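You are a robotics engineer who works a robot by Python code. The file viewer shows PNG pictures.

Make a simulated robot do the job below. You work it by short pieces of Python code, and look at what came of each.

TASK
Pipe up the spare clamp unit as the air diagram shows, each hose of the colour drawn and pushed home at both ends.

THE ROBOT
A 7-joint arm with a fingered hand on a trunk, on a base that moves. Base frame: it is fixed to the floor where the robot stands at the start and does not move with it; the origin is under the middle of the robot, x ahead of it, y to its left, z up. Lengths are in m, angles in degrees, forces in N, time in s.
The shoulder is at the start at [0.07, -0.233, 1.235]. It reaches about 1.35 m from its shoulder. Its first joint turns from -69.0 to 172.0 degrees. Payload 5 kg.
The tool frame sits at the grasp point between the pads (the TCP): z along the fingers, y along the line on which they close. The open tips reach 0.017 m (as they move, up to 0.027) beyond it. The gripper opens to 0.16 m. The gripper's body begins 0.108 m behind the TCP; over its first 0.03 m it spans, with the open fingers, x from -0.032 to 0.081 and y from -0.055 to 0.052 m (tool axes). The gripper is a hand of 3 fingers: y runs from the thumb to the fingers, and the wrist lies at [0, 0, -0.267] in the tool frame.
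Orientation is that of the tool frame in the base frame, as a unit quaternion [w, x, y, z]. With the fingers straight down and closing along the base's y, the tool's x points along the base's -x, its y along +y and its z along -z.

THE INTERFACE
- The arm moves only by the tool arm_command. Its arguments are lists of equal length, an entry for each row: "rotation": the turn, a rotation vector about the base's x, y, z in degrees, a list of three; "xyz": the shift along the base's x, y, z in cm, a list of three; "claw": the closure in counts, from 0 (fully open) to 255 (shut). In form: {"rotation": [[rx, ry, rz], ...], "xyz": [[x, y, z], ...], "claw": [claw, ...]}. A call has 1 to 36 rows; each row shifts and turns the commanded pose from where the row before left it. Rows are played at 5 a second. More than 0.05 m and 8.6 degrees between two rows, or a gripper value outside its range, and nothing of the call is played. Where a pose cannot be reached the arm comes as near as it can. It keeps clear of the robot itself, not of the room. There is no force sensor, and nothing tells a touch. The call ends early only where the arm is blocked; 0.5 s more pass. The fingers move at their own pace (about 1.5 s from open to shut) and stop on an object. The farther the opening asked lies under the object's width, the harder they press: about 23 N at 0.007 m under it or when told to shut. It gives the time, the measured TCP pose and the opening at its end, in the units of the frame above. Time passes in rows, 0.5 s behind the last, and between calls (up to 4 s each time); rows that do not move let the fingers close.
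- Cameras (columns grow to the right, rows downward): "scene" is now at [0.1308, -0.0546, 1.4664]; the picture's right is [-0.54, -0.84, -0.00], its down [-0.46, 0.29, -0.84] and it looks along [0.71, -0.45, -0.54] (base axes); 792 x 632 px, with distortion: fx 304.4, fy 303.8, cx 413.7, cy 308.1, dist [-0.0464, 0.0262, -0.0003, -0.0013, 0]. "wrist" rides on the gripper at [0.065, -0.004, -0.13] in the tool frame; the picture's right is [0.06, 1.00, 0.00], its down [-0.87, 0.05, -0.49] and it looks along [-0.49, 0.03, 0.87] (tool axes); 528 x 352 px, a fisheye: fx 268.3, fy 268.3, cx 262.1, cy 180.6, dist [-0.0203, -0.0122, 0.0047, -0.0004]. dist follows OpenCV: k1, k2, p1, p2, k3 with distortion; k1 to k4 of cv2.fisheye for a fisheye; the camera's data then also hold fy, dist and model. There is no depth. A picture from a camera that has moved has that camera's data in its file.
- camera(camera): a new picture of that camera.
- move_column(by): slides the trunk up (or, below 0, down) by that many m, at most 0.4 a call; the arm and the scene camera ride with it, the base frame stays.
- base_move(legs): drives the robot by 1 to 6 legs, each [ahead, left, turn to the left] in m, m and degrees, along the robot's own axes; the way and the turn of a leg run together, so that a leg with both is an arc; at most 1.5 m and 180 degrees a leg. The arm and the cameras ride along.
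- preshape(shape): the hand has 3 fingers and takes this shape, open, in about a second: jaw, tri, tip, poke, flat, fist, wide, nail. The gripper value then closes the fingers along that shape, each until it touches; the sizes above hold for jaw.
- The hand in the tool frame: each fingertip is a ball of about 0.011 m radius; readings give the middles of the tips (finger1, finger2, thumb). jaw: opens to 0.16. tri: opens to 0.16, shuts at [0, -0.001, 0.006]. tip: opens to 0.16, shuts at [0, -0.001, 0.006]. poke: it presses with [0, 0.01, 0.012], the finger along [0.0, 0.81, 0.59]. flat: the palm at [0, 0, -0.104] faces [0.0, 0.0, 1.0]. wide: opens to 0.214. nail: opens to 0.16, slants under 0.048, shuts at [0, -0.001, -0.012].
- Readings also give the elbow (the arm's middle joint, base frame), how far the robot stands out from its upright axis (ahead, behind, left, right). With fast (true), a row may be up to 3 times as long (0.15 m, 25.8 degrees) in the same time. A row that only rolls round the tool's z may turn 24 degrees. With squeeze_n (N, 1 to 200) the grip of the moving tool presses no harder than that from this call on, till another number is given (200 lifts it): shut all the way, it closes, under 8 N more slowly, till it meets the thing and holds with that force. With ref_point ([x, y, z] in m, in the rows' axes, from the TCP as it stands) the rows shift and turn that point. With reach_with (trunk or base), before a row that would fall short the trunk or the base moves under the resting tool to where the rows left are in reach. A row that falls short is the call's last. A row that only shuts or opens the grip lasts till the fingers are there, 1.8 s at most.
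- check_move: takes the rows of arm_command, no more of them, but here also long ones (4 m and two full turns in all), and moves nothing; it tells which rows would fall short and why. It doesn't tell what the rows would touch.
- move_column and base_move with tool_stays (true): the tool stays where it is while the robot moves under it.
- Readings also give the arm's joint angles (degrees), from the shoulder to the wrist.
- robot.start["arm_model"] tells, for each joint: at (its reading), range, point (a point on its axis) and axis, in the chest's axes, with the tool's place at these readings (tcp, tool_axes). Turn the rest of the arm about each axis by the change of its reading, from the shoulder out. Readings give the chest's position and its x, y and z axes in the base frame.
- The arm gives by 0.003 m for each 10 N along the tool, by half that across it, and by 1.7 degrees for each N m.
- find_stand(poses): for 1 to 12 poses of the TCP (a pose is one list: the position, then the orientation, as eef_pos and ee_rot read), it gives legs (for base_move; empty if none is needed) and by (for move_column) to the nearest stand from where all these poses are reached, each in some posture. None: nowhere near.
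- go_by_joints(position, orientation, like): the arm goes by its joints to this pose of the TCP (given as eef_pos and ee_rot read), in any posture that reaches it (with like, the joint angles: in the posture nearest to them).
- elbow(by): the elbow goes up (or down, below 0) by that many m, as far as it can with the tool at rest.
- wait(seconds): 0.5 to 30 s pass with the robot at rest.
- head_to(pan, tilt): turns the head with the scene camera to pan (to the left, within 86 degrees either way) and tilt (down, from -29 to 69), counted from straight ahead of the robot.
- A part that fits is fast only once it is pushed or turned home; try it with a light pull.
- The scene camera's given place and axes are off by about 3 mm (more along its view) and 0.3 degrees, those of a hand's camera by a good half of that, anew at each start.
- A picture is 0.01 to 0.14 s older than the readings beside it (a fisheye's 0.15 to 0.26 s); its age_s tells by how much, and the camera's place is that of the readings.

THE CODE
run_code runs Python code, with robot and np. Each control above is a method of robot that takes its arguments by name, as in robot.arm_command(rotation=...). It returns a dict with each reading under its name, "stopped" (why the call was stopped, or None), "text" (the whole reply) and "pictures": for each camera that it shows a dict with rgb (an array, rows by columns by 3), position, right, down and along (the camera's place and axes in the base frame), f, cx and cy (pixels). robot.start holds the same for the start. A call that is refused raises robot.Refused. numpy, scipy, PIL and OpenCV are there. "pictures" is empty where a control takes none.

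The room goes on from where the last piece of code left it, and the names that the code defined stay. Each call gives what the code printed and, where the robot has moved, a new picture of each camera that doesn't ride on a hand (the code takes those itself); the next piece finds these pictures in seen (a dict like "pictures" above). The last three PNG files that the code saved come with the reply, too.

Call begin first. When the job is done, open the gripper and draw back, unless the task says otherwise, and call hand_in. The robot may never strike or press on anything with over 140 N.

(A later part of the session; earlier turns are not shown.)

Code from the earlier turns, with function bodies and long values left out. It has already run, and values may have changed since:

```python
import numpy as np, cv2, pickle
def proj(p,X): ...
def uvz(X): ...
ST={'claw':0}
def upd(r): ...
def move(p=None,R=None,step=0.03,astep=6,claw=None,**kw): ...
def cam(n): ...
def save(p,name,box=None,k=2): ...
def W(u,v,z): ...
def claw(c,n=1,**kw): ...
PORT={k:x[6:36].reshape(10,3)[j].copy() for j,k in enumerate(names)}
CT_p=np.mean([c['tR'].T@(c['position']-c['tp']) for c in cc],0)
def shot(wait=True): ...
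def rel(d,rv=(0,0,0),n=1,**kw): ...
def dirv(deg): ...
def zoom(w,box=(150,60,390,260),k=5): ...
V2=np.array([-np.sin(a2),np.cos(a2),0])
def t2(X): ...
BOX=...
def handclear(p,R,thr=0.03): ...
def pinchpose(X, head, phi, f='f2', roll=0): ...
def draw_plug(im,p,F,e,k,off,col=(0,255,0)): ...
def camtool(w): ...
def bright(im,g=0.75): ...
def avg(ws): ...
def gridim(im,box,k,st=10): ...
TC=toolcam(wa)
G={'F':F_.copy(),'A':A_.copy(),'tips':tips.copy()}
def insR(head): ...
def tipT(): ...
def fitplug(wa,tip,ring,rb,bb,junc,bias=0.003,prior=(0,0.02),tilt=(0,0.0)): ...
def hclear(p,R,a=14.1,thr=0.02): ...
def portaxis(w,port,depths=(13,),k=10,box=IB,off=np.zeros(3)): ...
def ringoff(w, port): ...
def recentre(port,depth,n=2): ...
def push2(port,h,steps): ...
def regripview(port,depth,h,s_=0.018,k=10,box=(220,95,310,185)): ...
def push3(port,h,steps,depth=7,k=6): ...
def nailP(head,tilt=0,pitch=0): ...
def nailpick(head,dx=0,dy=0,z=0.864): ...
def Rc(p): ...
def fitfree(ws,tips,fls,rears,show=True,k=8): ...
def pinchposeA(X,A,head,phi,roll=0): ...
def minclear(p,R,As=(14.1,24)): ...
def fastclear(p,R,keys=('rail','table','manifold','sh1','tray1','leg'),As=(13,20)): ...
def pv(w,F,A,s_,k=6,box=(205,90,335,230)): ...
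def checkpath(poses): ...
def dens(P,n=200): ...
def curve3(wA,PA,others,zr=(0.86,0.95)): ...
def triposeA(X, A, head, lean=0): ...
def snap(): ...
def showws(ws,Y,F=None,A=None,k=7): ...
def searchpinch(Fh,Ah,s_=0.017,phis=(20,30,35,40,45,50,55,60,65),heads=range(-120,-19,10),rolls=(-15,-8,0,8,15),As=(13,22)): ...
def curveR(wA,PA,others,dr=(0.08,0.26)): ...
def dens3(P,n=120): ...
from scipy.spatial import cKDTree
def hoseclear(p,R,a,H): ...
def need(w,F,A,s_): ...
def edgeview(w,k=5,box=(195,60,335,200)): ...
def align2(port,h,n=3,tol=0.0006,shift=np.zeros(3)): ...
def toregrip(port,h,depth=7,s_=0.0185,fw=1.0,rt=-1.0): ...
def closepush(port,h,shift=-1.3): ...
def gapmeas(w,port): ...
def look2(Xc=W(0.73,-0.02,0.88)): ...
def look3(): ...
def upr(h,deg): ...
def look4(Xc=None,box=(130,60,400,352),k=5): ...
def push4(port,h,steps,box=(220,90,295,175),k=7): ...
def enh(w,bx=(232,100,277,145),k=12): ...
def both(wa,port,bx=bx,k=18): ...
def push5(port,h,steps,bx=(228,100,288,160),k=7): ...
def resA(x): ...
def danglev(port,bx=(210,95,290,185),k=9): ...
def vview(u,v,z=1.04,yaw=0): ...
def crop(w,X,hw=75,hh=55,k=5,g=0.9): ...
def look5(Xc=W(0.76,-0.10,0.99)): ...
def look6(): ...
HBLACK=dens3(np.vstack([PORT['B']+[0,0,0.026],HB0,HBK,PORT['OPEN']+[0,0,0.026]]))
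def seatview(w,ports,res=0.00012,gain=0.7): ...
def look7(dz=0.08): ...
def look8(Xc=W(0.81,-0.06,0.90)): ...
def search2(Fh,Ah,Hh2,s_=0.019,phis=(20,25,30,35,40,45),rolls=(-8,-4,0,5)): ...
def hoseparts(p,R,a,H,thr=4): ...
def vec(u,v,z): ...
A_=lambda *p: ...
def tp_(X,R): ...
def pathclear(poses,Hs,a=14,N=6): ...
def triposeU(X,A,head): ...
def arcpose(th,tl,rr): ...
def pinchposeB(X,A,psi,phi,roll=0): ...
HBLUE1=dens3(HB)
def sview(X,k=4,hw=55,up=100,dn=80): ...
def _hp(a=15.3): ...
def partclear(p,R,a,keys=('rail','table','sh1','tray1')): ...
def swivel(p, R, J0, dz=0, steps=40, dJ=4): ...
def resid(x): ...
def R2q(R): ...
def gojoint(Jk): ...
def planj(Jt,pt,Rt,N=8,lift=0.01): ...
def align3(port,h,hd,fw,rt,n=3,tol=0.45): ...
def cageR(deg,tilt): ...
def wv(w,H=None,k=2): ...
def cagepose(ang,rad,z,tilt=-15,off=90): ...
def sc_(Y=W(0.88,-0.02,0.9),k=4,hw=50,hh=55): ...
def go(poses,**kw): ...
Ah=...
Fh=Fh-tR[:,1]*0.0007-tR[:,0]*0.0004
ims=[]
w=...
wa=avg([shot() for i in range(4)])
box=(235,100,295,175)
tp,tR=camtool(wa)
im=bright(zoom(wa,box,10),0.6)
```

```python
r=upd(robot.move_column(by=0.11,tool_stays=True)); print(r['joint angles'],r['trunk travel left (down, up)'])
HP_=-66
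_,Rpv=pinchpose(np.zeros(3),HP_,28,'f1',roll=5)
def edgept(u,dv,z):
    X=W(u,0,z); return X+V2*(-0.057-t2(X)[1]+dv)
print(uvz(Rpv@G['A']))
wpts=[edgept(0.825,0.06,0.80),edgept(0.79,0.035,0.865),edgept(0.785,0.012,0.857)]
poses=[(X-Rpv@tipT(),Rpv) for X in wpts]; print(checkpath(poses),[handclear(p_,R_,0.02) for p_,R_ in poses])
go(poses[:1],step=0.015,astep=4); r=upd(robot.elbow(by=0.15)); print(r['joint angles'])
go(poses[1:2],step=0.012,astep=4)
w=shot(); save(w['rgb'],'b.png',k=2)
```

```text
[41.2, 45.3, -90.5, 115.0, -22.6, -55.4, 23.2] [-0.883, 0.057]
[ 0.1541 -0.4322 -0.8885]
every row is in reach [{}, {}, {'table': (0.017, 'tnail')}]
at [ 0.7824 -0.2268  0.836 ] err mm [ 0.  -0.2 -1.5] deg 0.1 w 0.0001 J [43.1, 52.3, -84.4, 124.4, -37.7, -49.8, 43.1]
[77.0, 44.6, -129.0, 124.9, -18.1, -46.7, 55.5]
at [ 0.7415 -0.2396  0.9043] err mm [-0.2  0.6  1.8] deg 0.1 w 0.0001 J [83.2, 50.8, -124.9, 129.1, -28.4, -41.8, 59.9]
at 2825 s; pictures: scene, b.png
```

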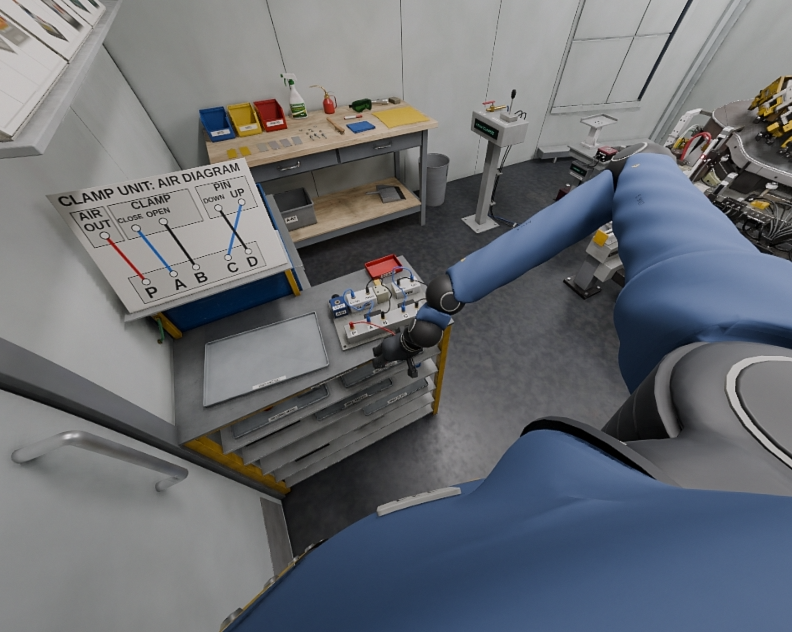

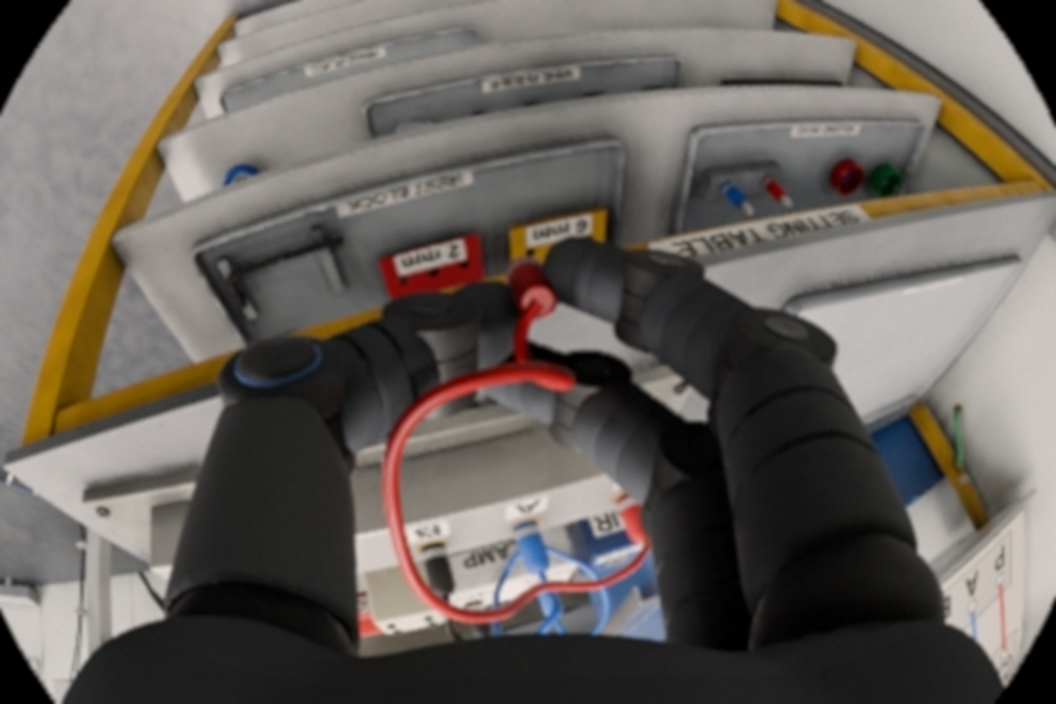

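```python
move(*poses[2],step=0.006)
def edgeim(w,k=6,bx=(215,85,315,185)):
    tp,tR=camtool(w); im=bright(zoom(w,bx,k),0.6); draw_plug(im,w,tp+tR@G['F'],tR@G['A'],k,bx[:2])
    for z in (0.862,0.85):
        q=(proj(w,np.array([edgept(u,0,z) for u in np.linspace(0.72,0.85,14)]))-bx[:2]+.5)*k; cv2.polylines(im,[q.astype(np.int32)],False,(0,0,255),1)
    return gridim(im,bx,k)
w=shot(); save(edgeim(w,8),'a.png',k=1)
```

```text
at [ 0.7302 -0.2606  0.894 ] err mm [ 0.1  0.2 -0.5] deg 0.1 w 0.0001 J [82.8, 50.5, -124.0, 126.0, -28.2, -39.3, 58.8]
at 2826 s; pictures: scene, a.png
```

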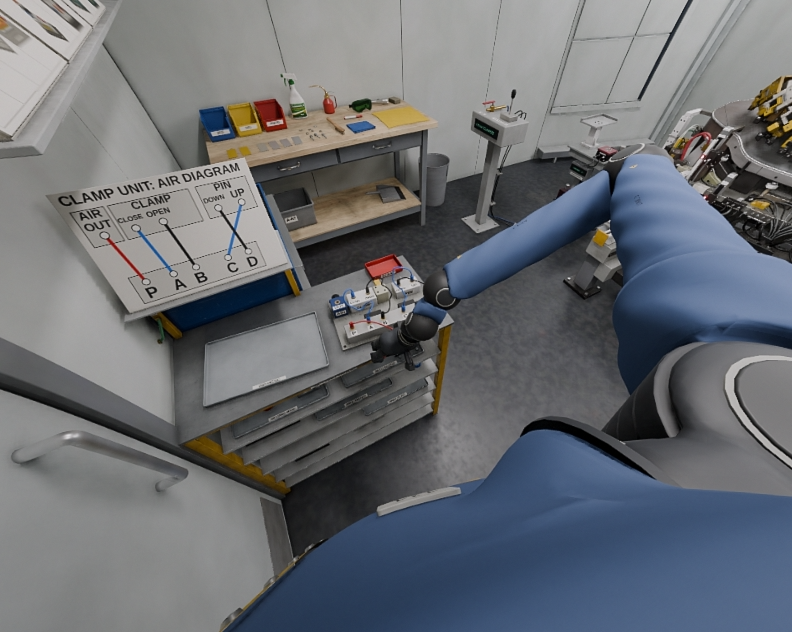

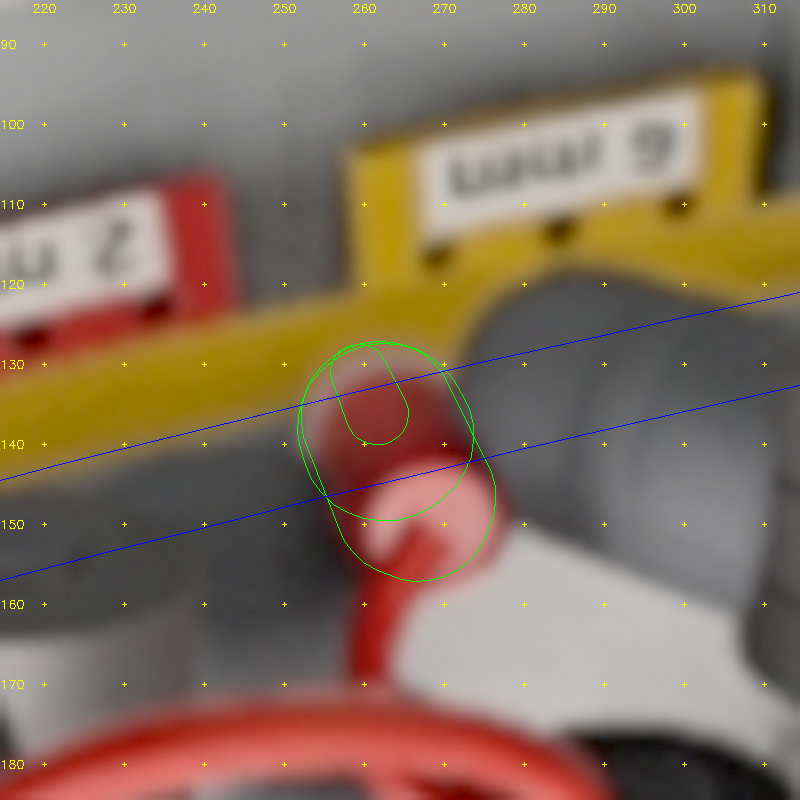

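```python
claw(255,n=2,squeeze_n=7); ims=[]
for fw,dz in ((0.011,0),(0.005,0.0003),(0.005,0.0005)):
    rel(dirv(-72)*fw+[0,0,dz],n=3); w=shot(); ims.append(edgeim(w,6,(220,90,310,180))); print(uvz(ST['p']),ST['r']['fingertips'])
save(np.hstack(ims),'a.png',k=1)
```

```text
claw 255 w 0.0001 [[0.015, 0.0137, 0.0075], [-0.0146, -0.0038, 0.0032], [0.0003, -0.0132, 0.0039]]
[0.7768 0.0133 0.8951] [[0.015, 0.0137, 0.0075], [-0.0154, -0.0019, 0.0035], [0.0003, -0.0132, 0.0039]]
[0.7806 0.0103 0.8964] [[0.015, 0.0137, 0.0075], [-0.0154, -0.0019, 0.0035], [0.0003, -0.0132, 0.0039]]
[0.7816 0.0046 0.8974] [[0.015, 0.0137, 0.0075], [-0.0154, -0.0019, 0.0035], [0.0003, -0.0132, 0.0039]]
at 2833 s; pictures: scene, a.png
```

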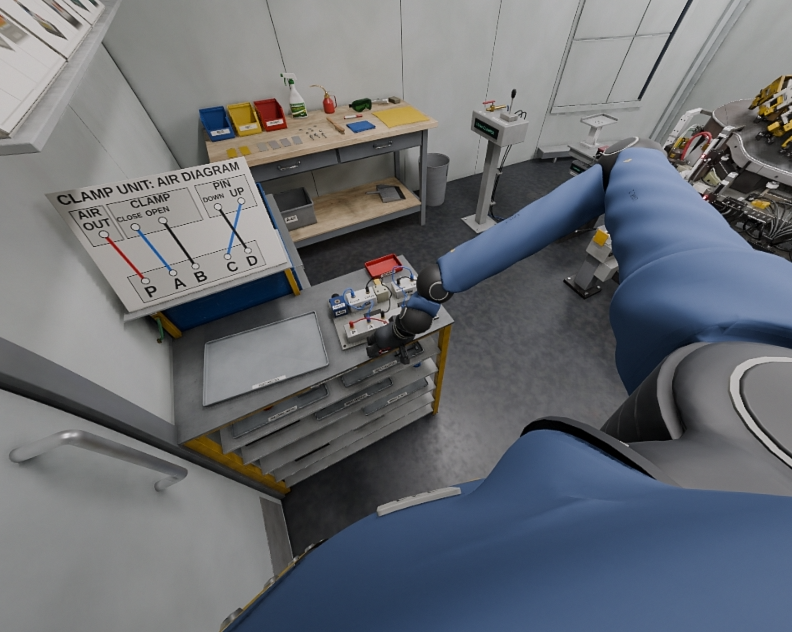

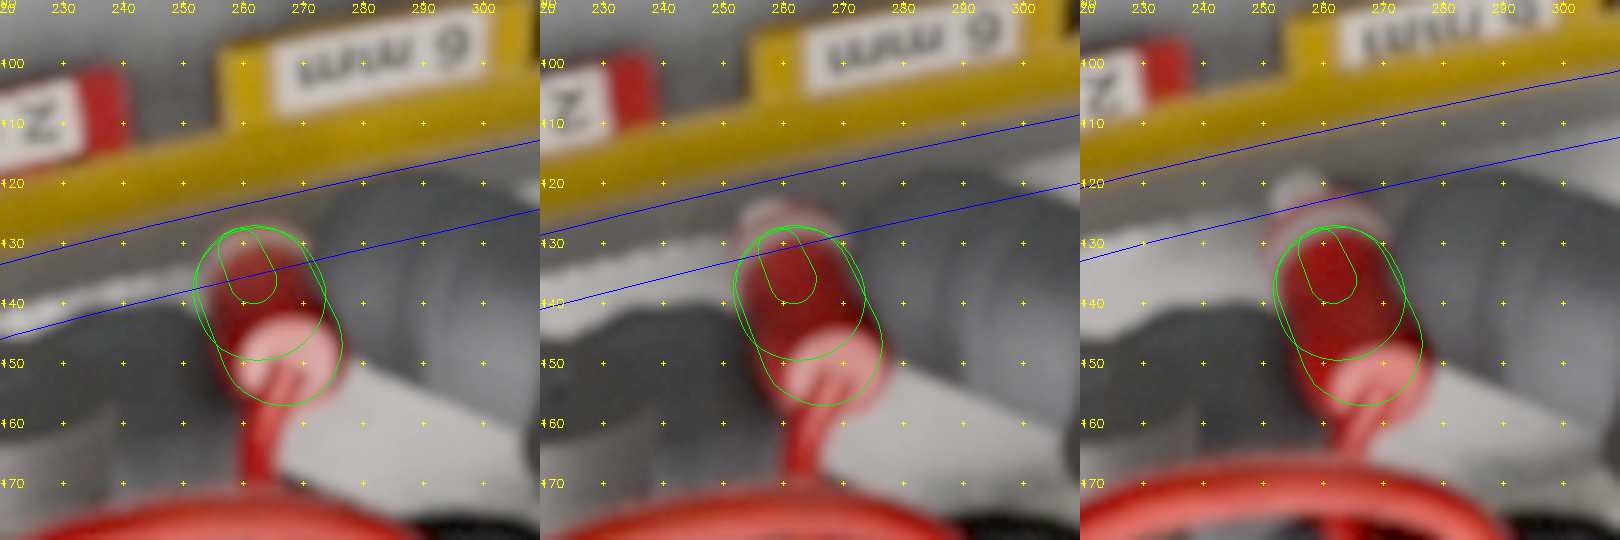

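```python
ims=[]
for fw,dz in ((0.001,-0.002),(0.004,0.0),(0.003,0.0)):
    rel(dirv(-72)*fw+[0,0,dz],n=3); w=shot(); ims.append(edgeim(w,6,(220,90,310,180))); print(uvz(ST['p']),ST['r']['fingertips'])
save(np.hstack(ims),'a.png',k=1)
```

```text
[0.7821 0.0038 0.8972] [[0.0152, 0.0131, 0.0086], [-0.0143, -0.0002, 0.0043], [-0.0004, -0.0126, 0.0045]]
[0.7835 0.0008 0.897 ] [[0.0152, 0.0131, 0.0086], [-0.0143, -0.0002, 0.0043], [-0.0004, -0.0126, 0.0045]]
[ 0.7831 -0.002   0.8949] [[0.0152, 0.0131, 0.0086], [-0.0143, -0.0002, 0.0043], [-0.0004, -0.0126, 0.0045]]
at 2842 s; pictures: scene, a.png
```

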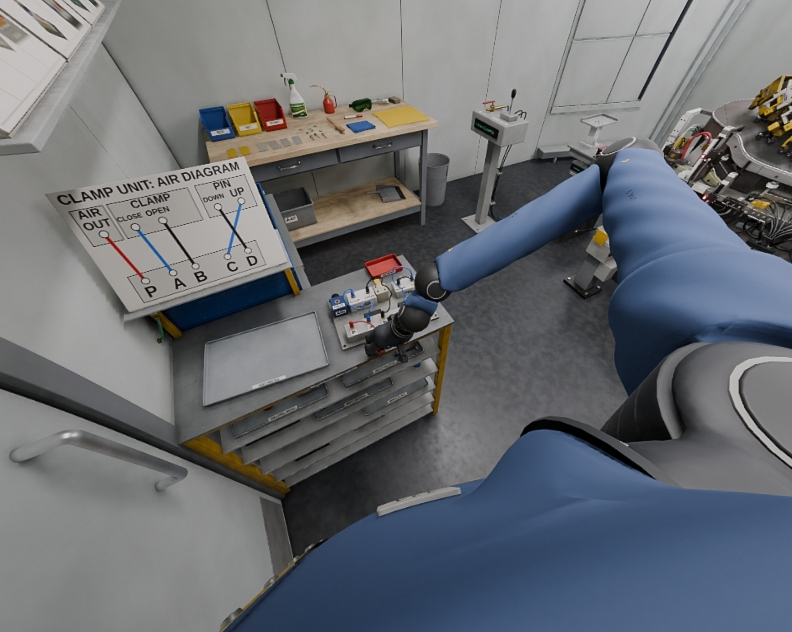

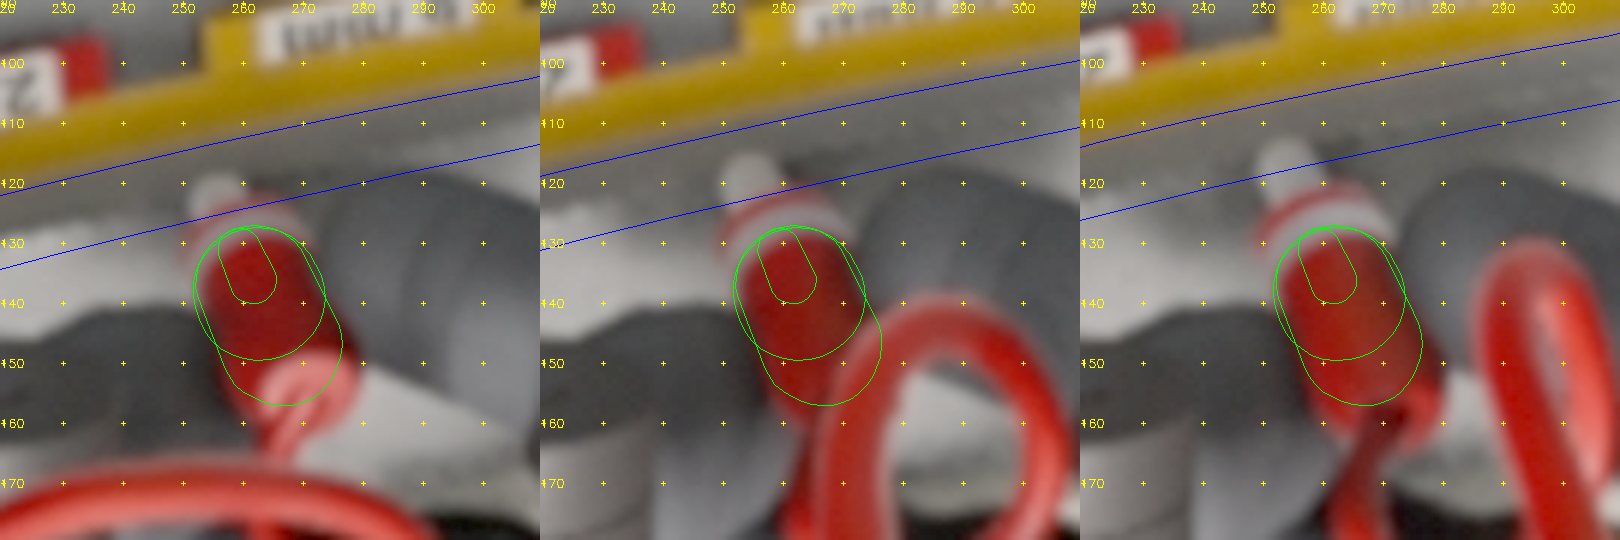

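```python
claw(255,n=2,squeeze_n=13); claw(255,n=2,squeeze_n=19); rel(V2*0.008,n=2); rel(V2*0.01+np.array([0,0,0.03]),n=3); claw(255,n=2,squeeze_n=25)
wa=avg([shot() for i in range(4)]); box=(235,100,295,175); save(gridim(bright(zoom(wa,box,12),0.6),box,12),'a.png',k=1); save(wa['rgb'].astype(np.uint8),'b.png',k=2); print(wa['tips'])
save(sc_(W(0.8,-0.02,0.92),k=8,hw=50,hh=45),'c.png',k=1)
```

```text
claw 255 w 0.0001 [[0.0151, 0.014, 0.0079], [-0.015, -0.0026, 0.0037], [-0.0004, -0.0126, 0.0045]]
claw 255 w 0.0001 [[0.0151, 0.014, 0.0079], [-0.0139, -0.0041, 0.0029], [-0.0004, -0.0115, 0.0043]]
claw 255 w 0.0001 [[0.0151, 0.014, 0.0079], [-0.0149, -0.0058, 0.0024], [0.0001, -0.0105, 0.0038]]
[[ 0.0151  0.014   0.0079]
 [-0.0149 -0.0058  0.0024]
 [-0.0002 -0.0103  0.0027]]
at 2848 s; pictures: scene, a.png, b.png, c.png
```

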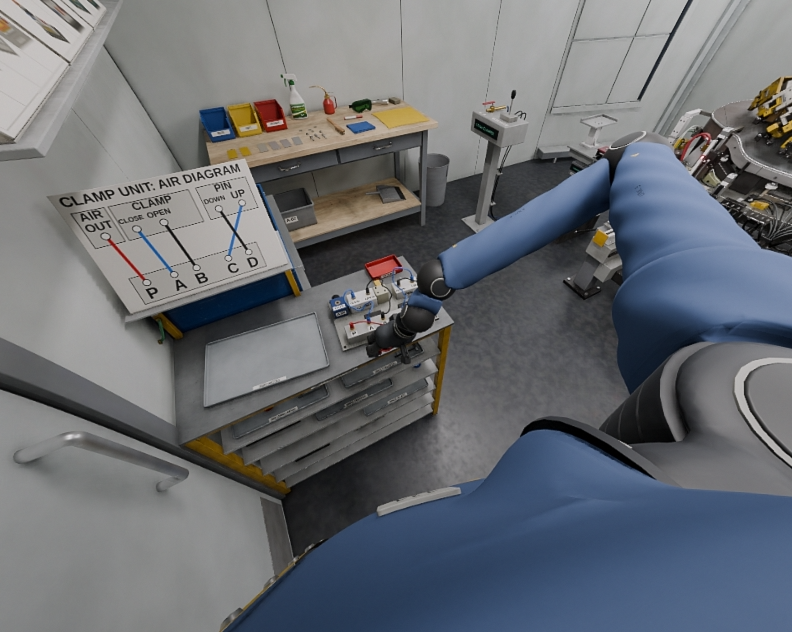

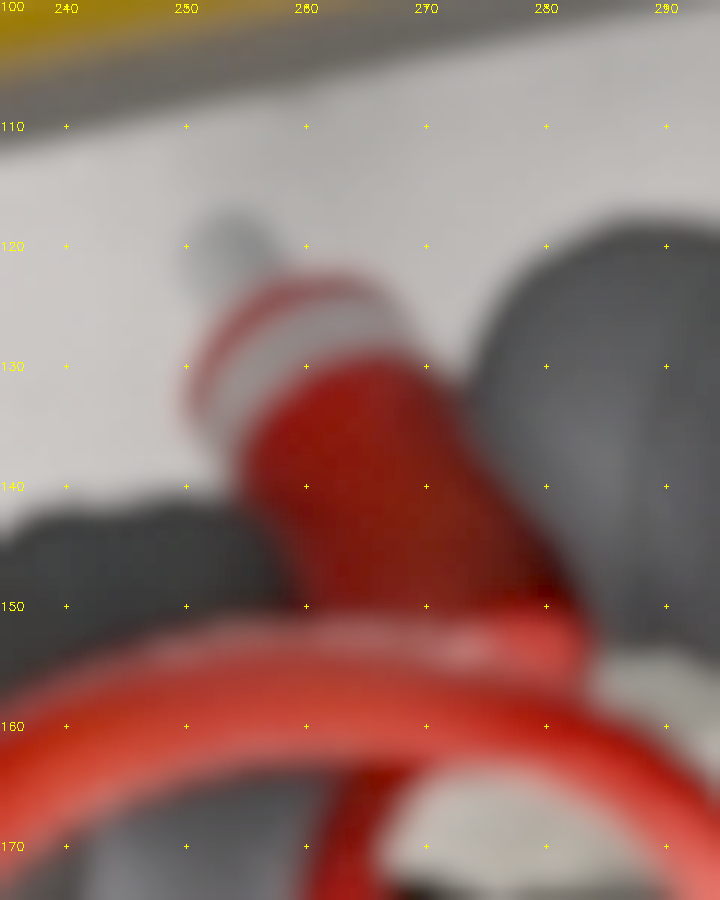

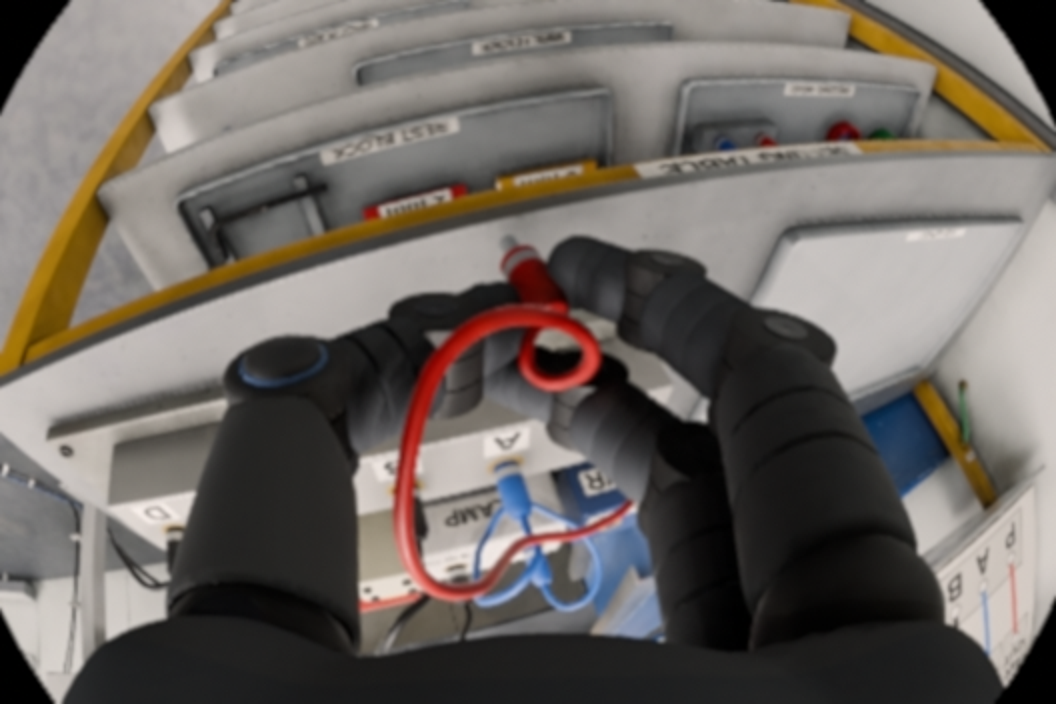

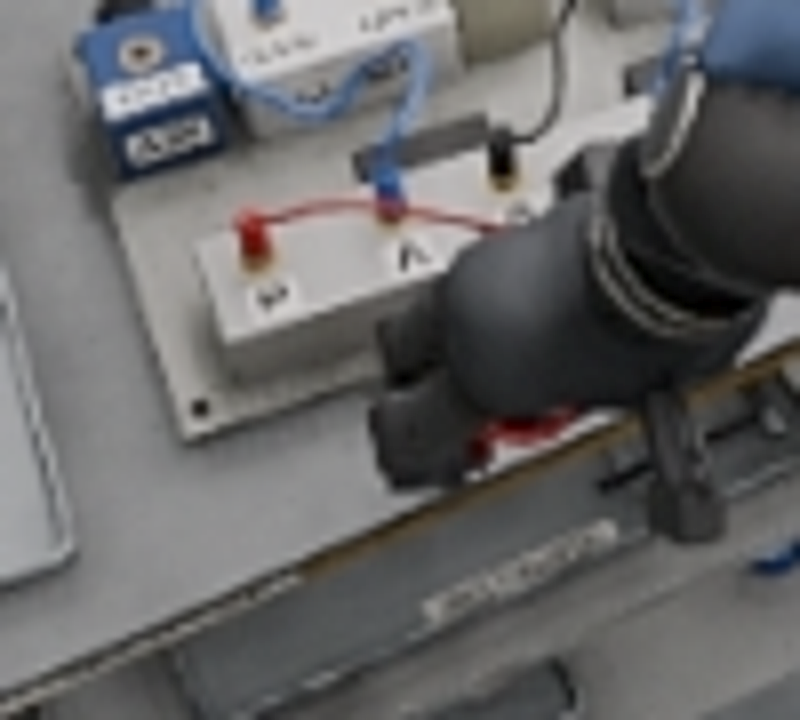

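```python
fitplug(wa,A_((249.6,121),(250.7,118),(253.7,116.5),(256.7,117.7)),A_((249.8,133),(251,128.5),(254.3,124.7),(259,122.2),(263.5,122),(266.7,123.7)),A_((251.7,134),(253.3,129.7),(257,126.2),(261.5,124.5),(266,124.7)),A_((254,138.5),(256,134),(260,130.5),(265,128.7),(269,129.3)),np.array([273.,154.5]),bias=0,prior=(0,2.0))
print('lean',np.degrees(np.arccos(G['A'][2])))
tp,tR=camtool(wa); im=bright(zoom(wa,box,10),0.6); draw_plug(im,wa,tp+tR@G['F'],tR@G['A'],10,box[:2]); save(gridim(im,box,10),'a.png',k=1)
for h in (-45,-35,-25,-15,-5,5,15,25,35):
    R_=insR(h); p_=PORT['OUT']+[0,0,-0.013]-R_@tipT(); occ=[]
    for z in (0.012,0.003,-0.007):
        pz=PORT['OUT']+[0,0,z]-R_@tipT(); q=proj(TC,(HBLUE1-pz)@R_); q0=proj(TC,((PORT['OUT']-pz)@R_)[None])[0]; near=np.linalg.norm((HBLUE1-pz)@R_-CT_p,axis=1)<0.17
        occ.append(int(np.linalg.norm(q[near]-q0,axis=1).min()))
    print(h,handclear(p_,R_,0.015),hoseclear(p_,R_,13,HBLUE1),hoseclear(p_,R_,22,HBLUE1),hoseclear(p_,R_,22,HBLACK),'px',occ)
```

```text
de,dl,s,tilt_l,tilt_e [ 0.15  0.89 17.72 -6.96 -8.9 ] rms 0.7 F [ 0.0118 -0.003   0.0217] A [ 0.2298 -0.3235  0.9179]
lean 23.3759471882452
-45 {'air': (0.0, 'tnail'), 'clamp': (0.009, 'ttip'), 'plCLOSE': (0.003, 'tdj')} (np.float64(2.4), 'tdj') (np.float64(4.1), 'tdj') (np.float64(20.8), 'tmj') px [20, 19, 19]
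-35 {'air': (0.0, 'tnail'), 'clamp': (0.011, 'ttip'), 'plCLOSE': (0.008, 'tdj')} (np.float64(7.3), 'tdj') (np.float64(12.3), 'tdj') (np.float64(32.1), 'tmj') px [17, 16, 16]
-25 {'air': (0.0, 'tnail'), 'clamp': (0.013, 'ttip')} (np.float64(12.0), 'tdj') (np.float64(17.6), 'tdj') (np.float64(30.7), 'cam') px [14, 14, 13]
-15 {'air': (0.0, 'tnail')} (np.float64(12.4), 'f1tip') (np.float64(17.3), 'f1tip') (np.float64(22.9), 'cam') px [8, 6, 4]
-5 {'air': (0.0, 'tnail')} (np.float64(10.3), 'f1tip') (np.float64(14.1), 'f1tip') (np.float64(19.4), 'cam') px [9, 8, 5]
5 {'air': (0.0, 'tnail')} (np.float64(8.4), 'f1tip') (np.float64(10.8), 'f1tip') (np.float64(26.7), 'cam') px [18, 18, 19]
15 {'air': (0.0, 'tnail')} (np.float64(6.7), 'f1tip') (np.float64(7.4), 'f1tip') (np.float64(35.1), 'cam') px [24, 25, 26]
25 {'air': (0.0, 'tnail')} (np.float64(5.3), 'f1tip') (np.float64(4.0), 'f1tip') (np.float64(49.4), 'cam') px [29, 30, 32]
35 {'air': (0.0, 'tnail')} (np.float64(3.9), 'f1dj') (np.float64(1.1), 'f1tip') (np.float64(66.6), 'cam') px [34, 36, 38]
at 2848 s; pictures: a.png
```

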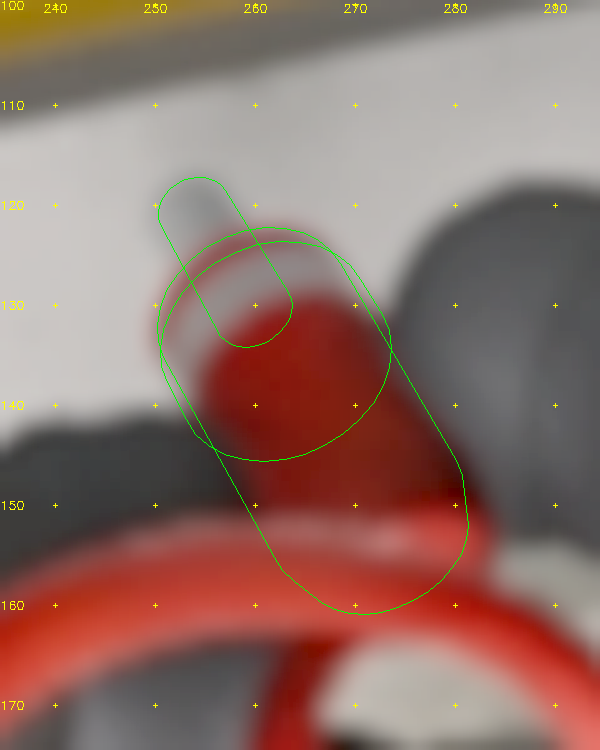

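```python
H=12
wp=[(W(0.80,0.02,0.96),-55),(W(0.82,-0.03,1.04),-30),(W(0.83,-0.10,1.07),-5),(W(0.85,-0.17,1.04),8),(PORT['OUT']+[0,0,0.065],H),(PORT['OUT']+[0,0,0.02],H)]
poses=[(X-insR(h)@tipT(),insR(h)) for X,h in wp]
print(checkpath(poses)); print(pathclear(poses,[HBLUE1,HBLACK])); print([handclear(p_,R_,0.04) for p_,R_ in poses])
ims=[];ims2=[]
for ps in poses[:3]:
    go([ps],step=0.015,astep=5); w=shot(); ims.append(w['rgb']); ims2.append(cv2.resize(sc_(W(0.83,-0.08,0.98),k=4,hw=66,hh=55),(528,440)))
save(np.vstack([np.hstack(ims),np.hstack(ims2)]),'a.png',k=1)
```

```text
every row is in reach
[(np.float64(67.6), 'tdj'), (np.float64(67.5), 'tdj'), (np.float64(96.5), 'tnail'), (np.float64(93.3), 'tnail'), (np.float64(46.4), 'f1nail'), (np.float64(17.4), 'f1tip')]
[{}, {}, {}, {}, {}, {'air': (0.031, 'tnail')}]
at [ 0.7453 -0.2777  0.9981] err mm [-0.1  1.7  1.5] deg 0.2 w 0.0001 J [96.4, 49.2, -121.0, 127.7, -43.3, -18.3, 65.3]
at [ 0.7487 -0.3342  1.0771] err mm [0.4 1.2 0.5] deg 0.5 w 0.0001 J [102.9, 46.1, -118.2, 119.5, -46.4, 3.3, 43.4]
at [ 0.7351 -0.4056  1.1065] err mm [-0.1 -0.5 -0.1] deg 0.2 w 0.0001 J [106.2, 37.7, -119.8, 104.3, -49.7, 22.6, 16.0]
at 2854 s; pictures: scene, a.png
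```

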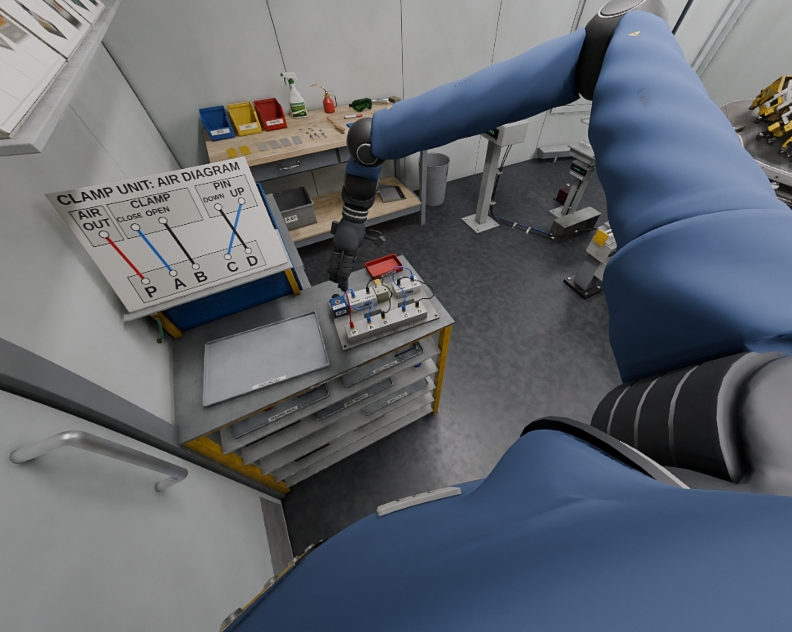

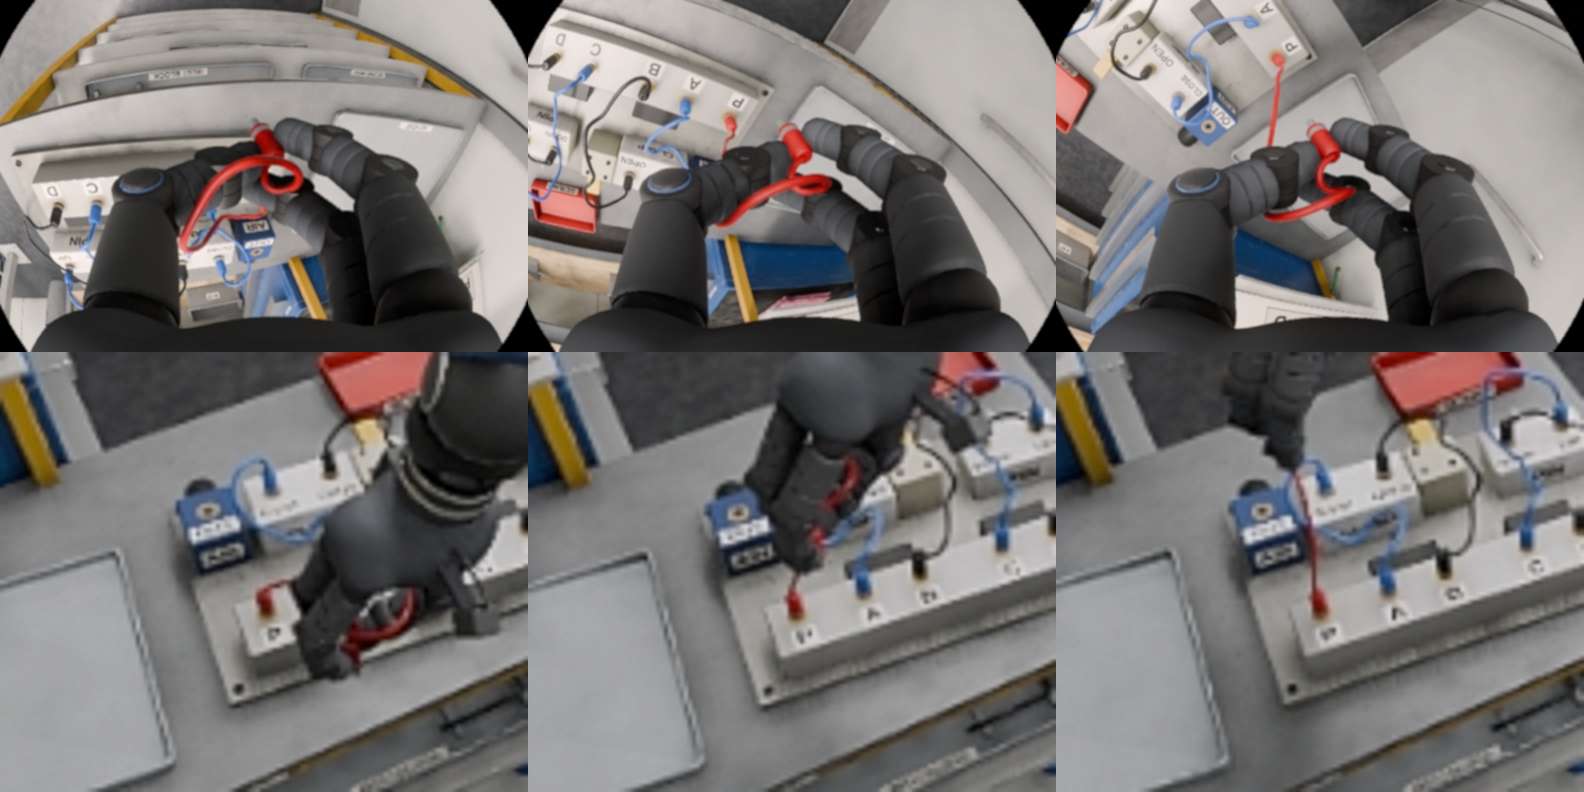

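```python
wp=[(W(0.805,-0.13,1.045),0),(W(0.815,-0.18,1.02),10),(W(0.84,-0.21,0.995),H)]
poses=[(X-insR(h)@tipT(),insR(h)) for X,h in wp]
print(checkpath(poses)); print(pathclear(poses,[HBLUE1,HBLACK])); print([round(cKDTree(HBLUE1).query(X)[0],3) for X,h in wp])
ims=[];ims2=[]
for ps in poses[:3]:
    go([ps],step=0.01,astep=4); w=shot(); ims.append(w['rgb']); ims2.append(cv2.resize(sc_(W(0.83,-0.14,0.98),k=4,hw=48,hh=40),(528,440)))
save(np.vstack([np.hstack(ims),np.hstack(ims2)]),'a.png',k=1)
```

```text
every row is in reach
[(np.float64(92.0), 'tdj'), (np.float64(65.1), 'tnail'), (np.float64(48.5), 'tnail')]
[0.084, 0.062, 0.038]
at [ 0.7031 -0.4235  1.0816] err mm [1.4 0.4 0. ] deg 0.3 w 0.0001 J [104.7, 35.9, -122.5, 97.8, -49.6, 26.4, 7.0]
at [ 0.6933 -0.4749  1.0561] err mm [-0.7 -1.  -0.5] deg 0.3 w 0.0001 J [102.9, 28.8, -125.5, 86.0, -50.1, 33.9, -7.0]
at [ 0.7058 -0.5112  1.0319] err mm [-0.7 -0.3  0.3] deg 0.4 w 0.0001 J [100.4, 23.9, -126.8, 79.1, -48.8, 36.4, -9.2]
at 2861 s; pictures: scene, a.png
```

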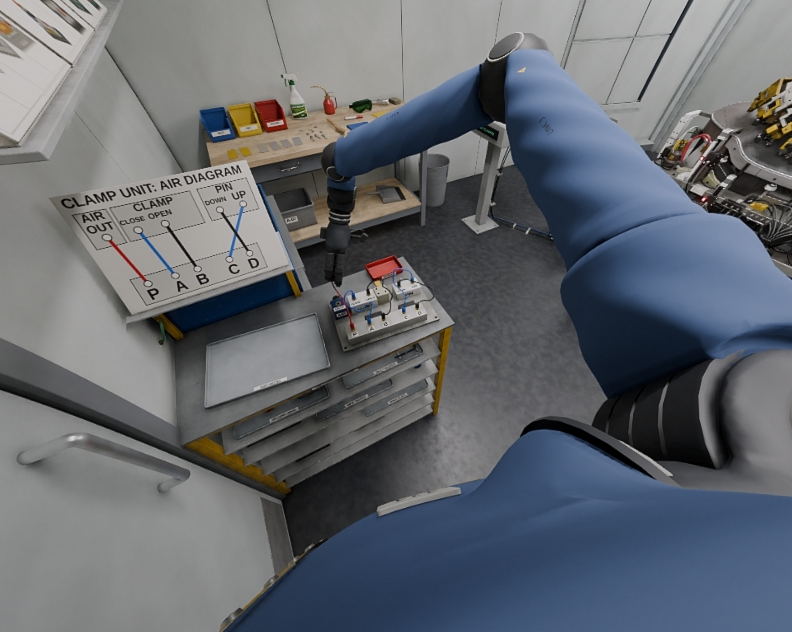

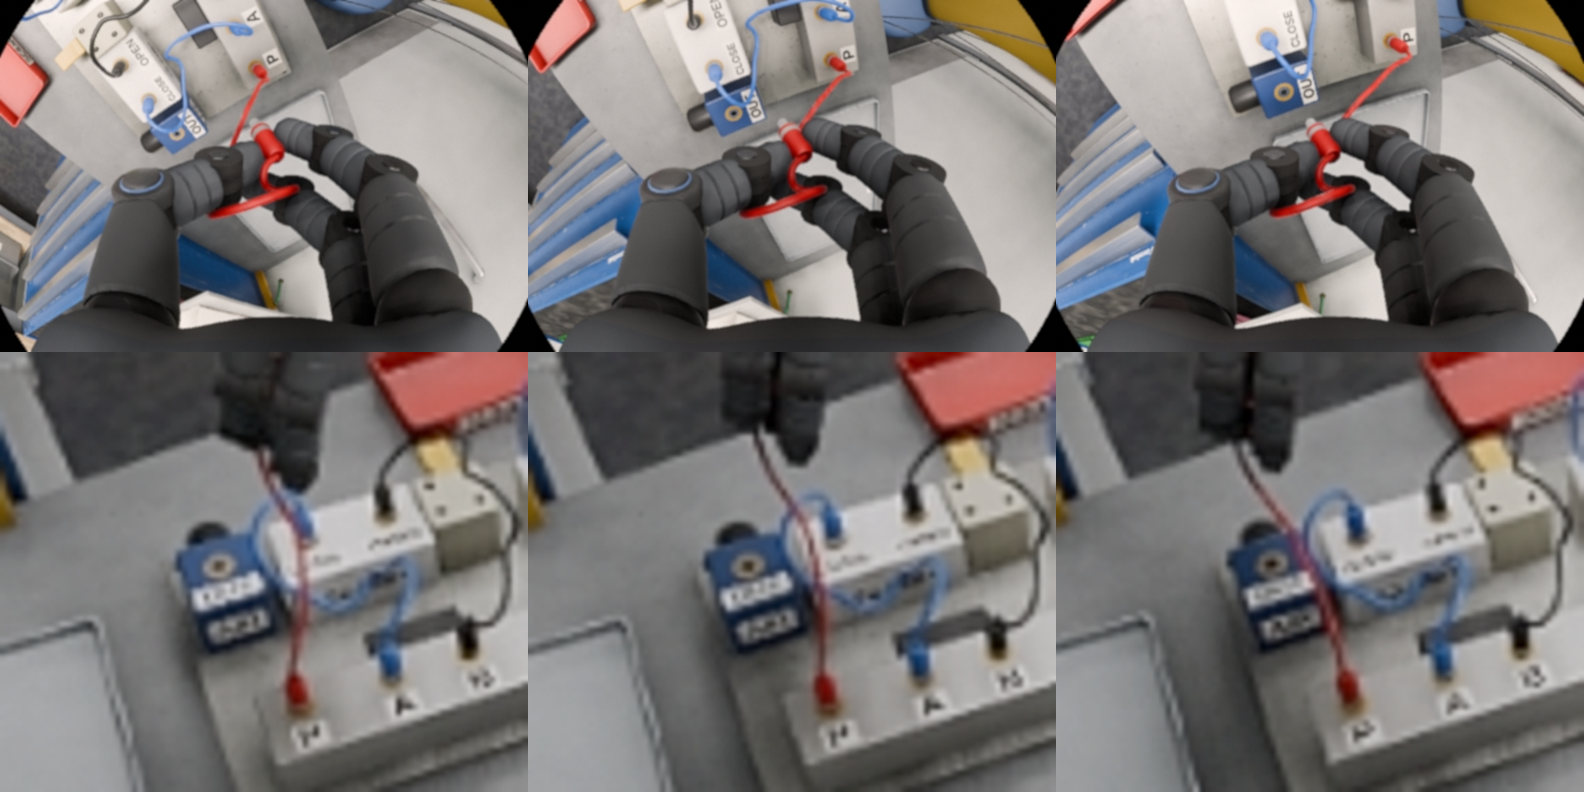

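```python
X=PORT['OUT']+[0,0,0.055]; go([(X-insR(H)@tipT(),insR(H))],step=0.008); X=PORT['OUT']+[0,0,0.028]; go([(X-insR(H)@tipT(),insR(H))],step=0.006)
wa=avg([shot() for i in range(4)]); box=(235,100,295,175); tp,tR=camtool(wa); im=bright(zoom(wa,box,12),0.8); save(gridim(im,box,12),'a.png',k=1); save(wa['rgb'].astype(np.uint8),'b.png',k=2); print(wa['tips'])
save(sc_(W(0.85,-0.17,0.95),k=10,hw=35,hh=35),'c.png',k=1)
```

```text
at [ 0.7166 -0.5211  1.007 ] err mm [-1.3  1.8 -0.4] deg 0.4 w 0.0001 J [98.3, 21.7, -126.8, 76.4, -48.5, 36.3, -9.3]
at [ 0.7199 -0.5227  0.9799] err mm [ 2.   0.2 -0.5] deg 0.6 w 0.0001 J [96.3, 20.9, -127.1, 74.7, -47.7, 35.8, -10.4]
[[ 0.0151  0.014   0.0079]
 [-0.0149 -0.0058  0.0024]
 [-0.0002 -0.0103  0.0027]]
at 2866 s; pictures: scene, a.png, b.png, c.png
```

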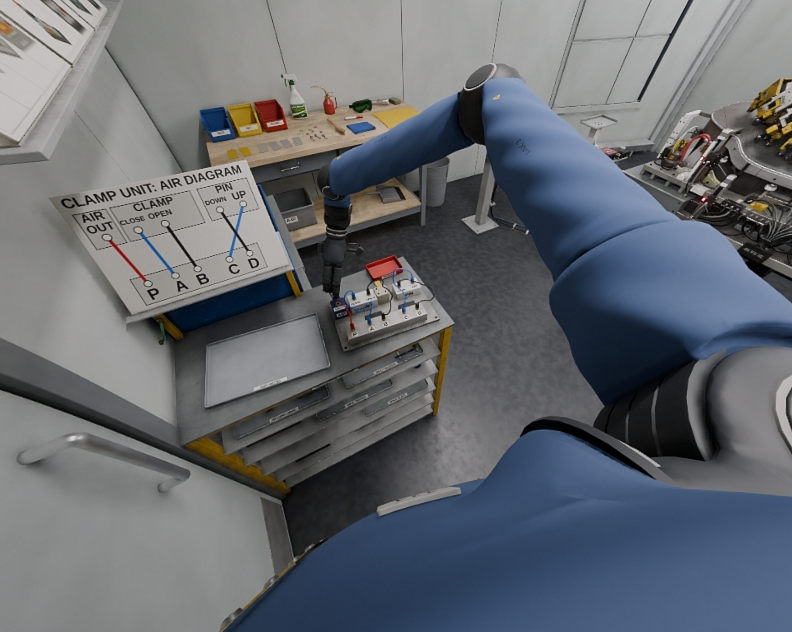

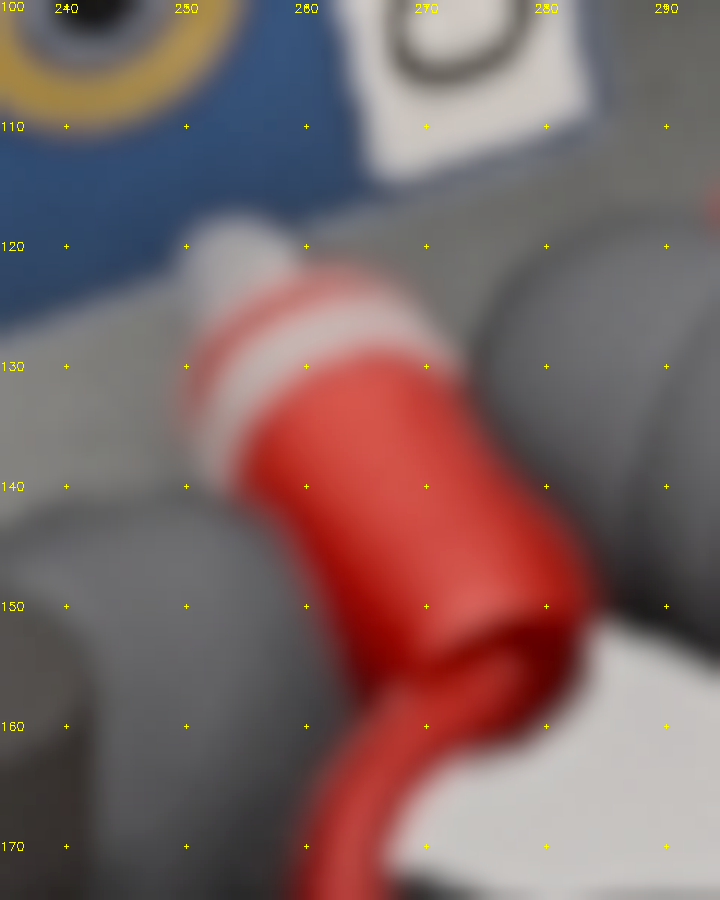

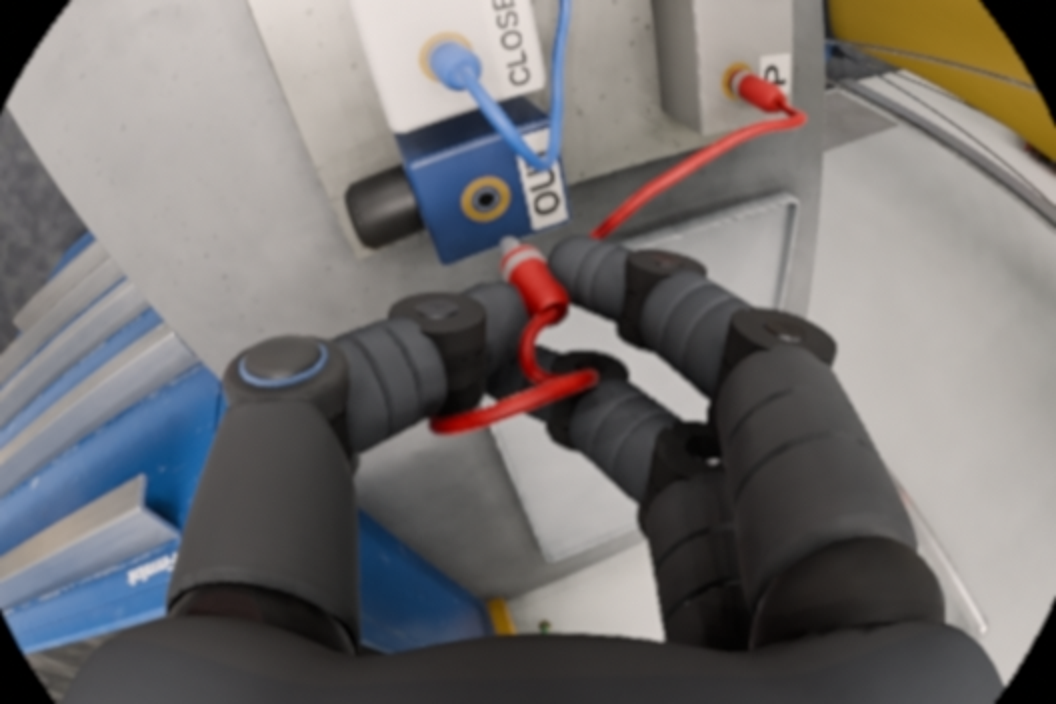

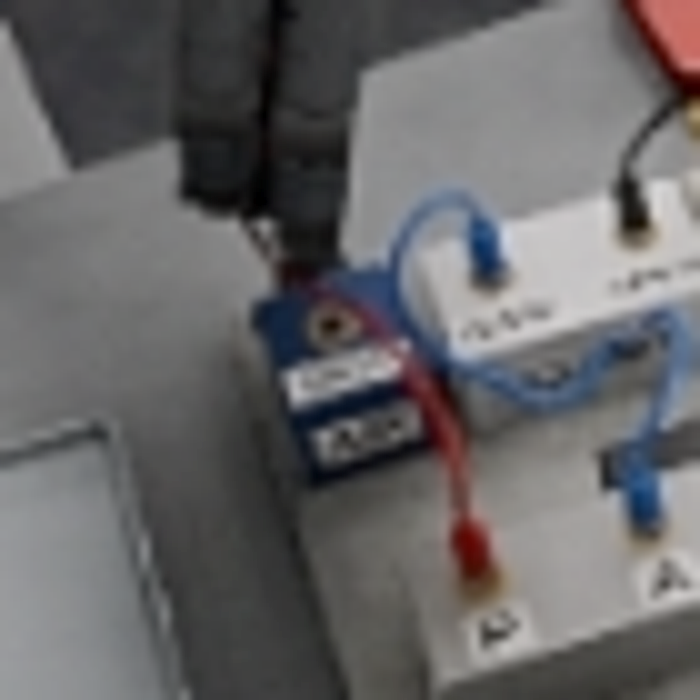

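```python
fitplug(wa,A_((249.5,122),(250.7,119),(254,117.3),(257.5,118.3)),A_((249.8,133),(251,128.5),(254.3,124.7),(259,122),(263.5,121.7),(266.7,123.3)),A_((251.7,134),(253.3,129.7),(257,126.2),(261.5,124.3),(266,124.3)),A_((254,138.5),(256,134),(260,130.3),(265,128.5),(269,129)),np.array([275.,155.5]),bias=0,prior=(0,2.0))
print('lean',np.degrees(np.arccos(G['A'][2])), uvz(tR@G['A']))
s=cam('scene'); q=proj(s,W(0.85,-0.17,0.95)).astype(int)-35
PS=q+(np.array([(465,520),(458,460),(435,410),(395,350),(345,300),(300,275),(275,255),(255,225)])+.5)/10-.5
HX=curveR(wa,[(400,59),(380,63),(355,75),(330,92),(310,108),(299,118)],[(s,PS)],dr=(0.1,0.3))
print('stem tip',uvz(tp+tR@tipT()),'tips',[uvz(tp+tR@t).round(3) for t in wa['tips']])
im=bright(zoom(wa,box,10),0.8); draw_plug(im,wa,tp+tR@G['F'],tR@G['A'],10,box[:2]); save(gridim(im,box,10),'a.png',k=1)
```

```text
de,dl,s,tilt_l,tilt_e [ 0.03  1.29 17.34 -6.51 -9.9 ] rms 0.47 F [ 0.012  -0.0029  0.0212] A [ 0.2271 -0.3415  0.912 ]
lean 24.211486804791434 [-0.0068 -0.0148 -0.9999]
(400, 59) [ 0.8322 -0.1095  0.9595] 0.0
(380, 63) [ 0.8326 -0.1273  0.9582] 0.1
(355, 75) [ 0.8359 -0.1495  0.9598] 0.1
(330, 92) [ 0.8416 -0.1697  0.9617] 0.1
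(310, 108) [ 0.8474 -0.1848  0.963 ] 0.1
(299, 118) [ 0.852  -0.1926  0.9628] 0.1
stem tip [ 0.8557 -0.217   0.9436] tips [array([ 0.853, -0.204,  0.974]), array([ 0.874, -0.233,  0.979]), array([ 0.859, -0.232,  0.974])]
at 2866 s; pictures: a.png
```

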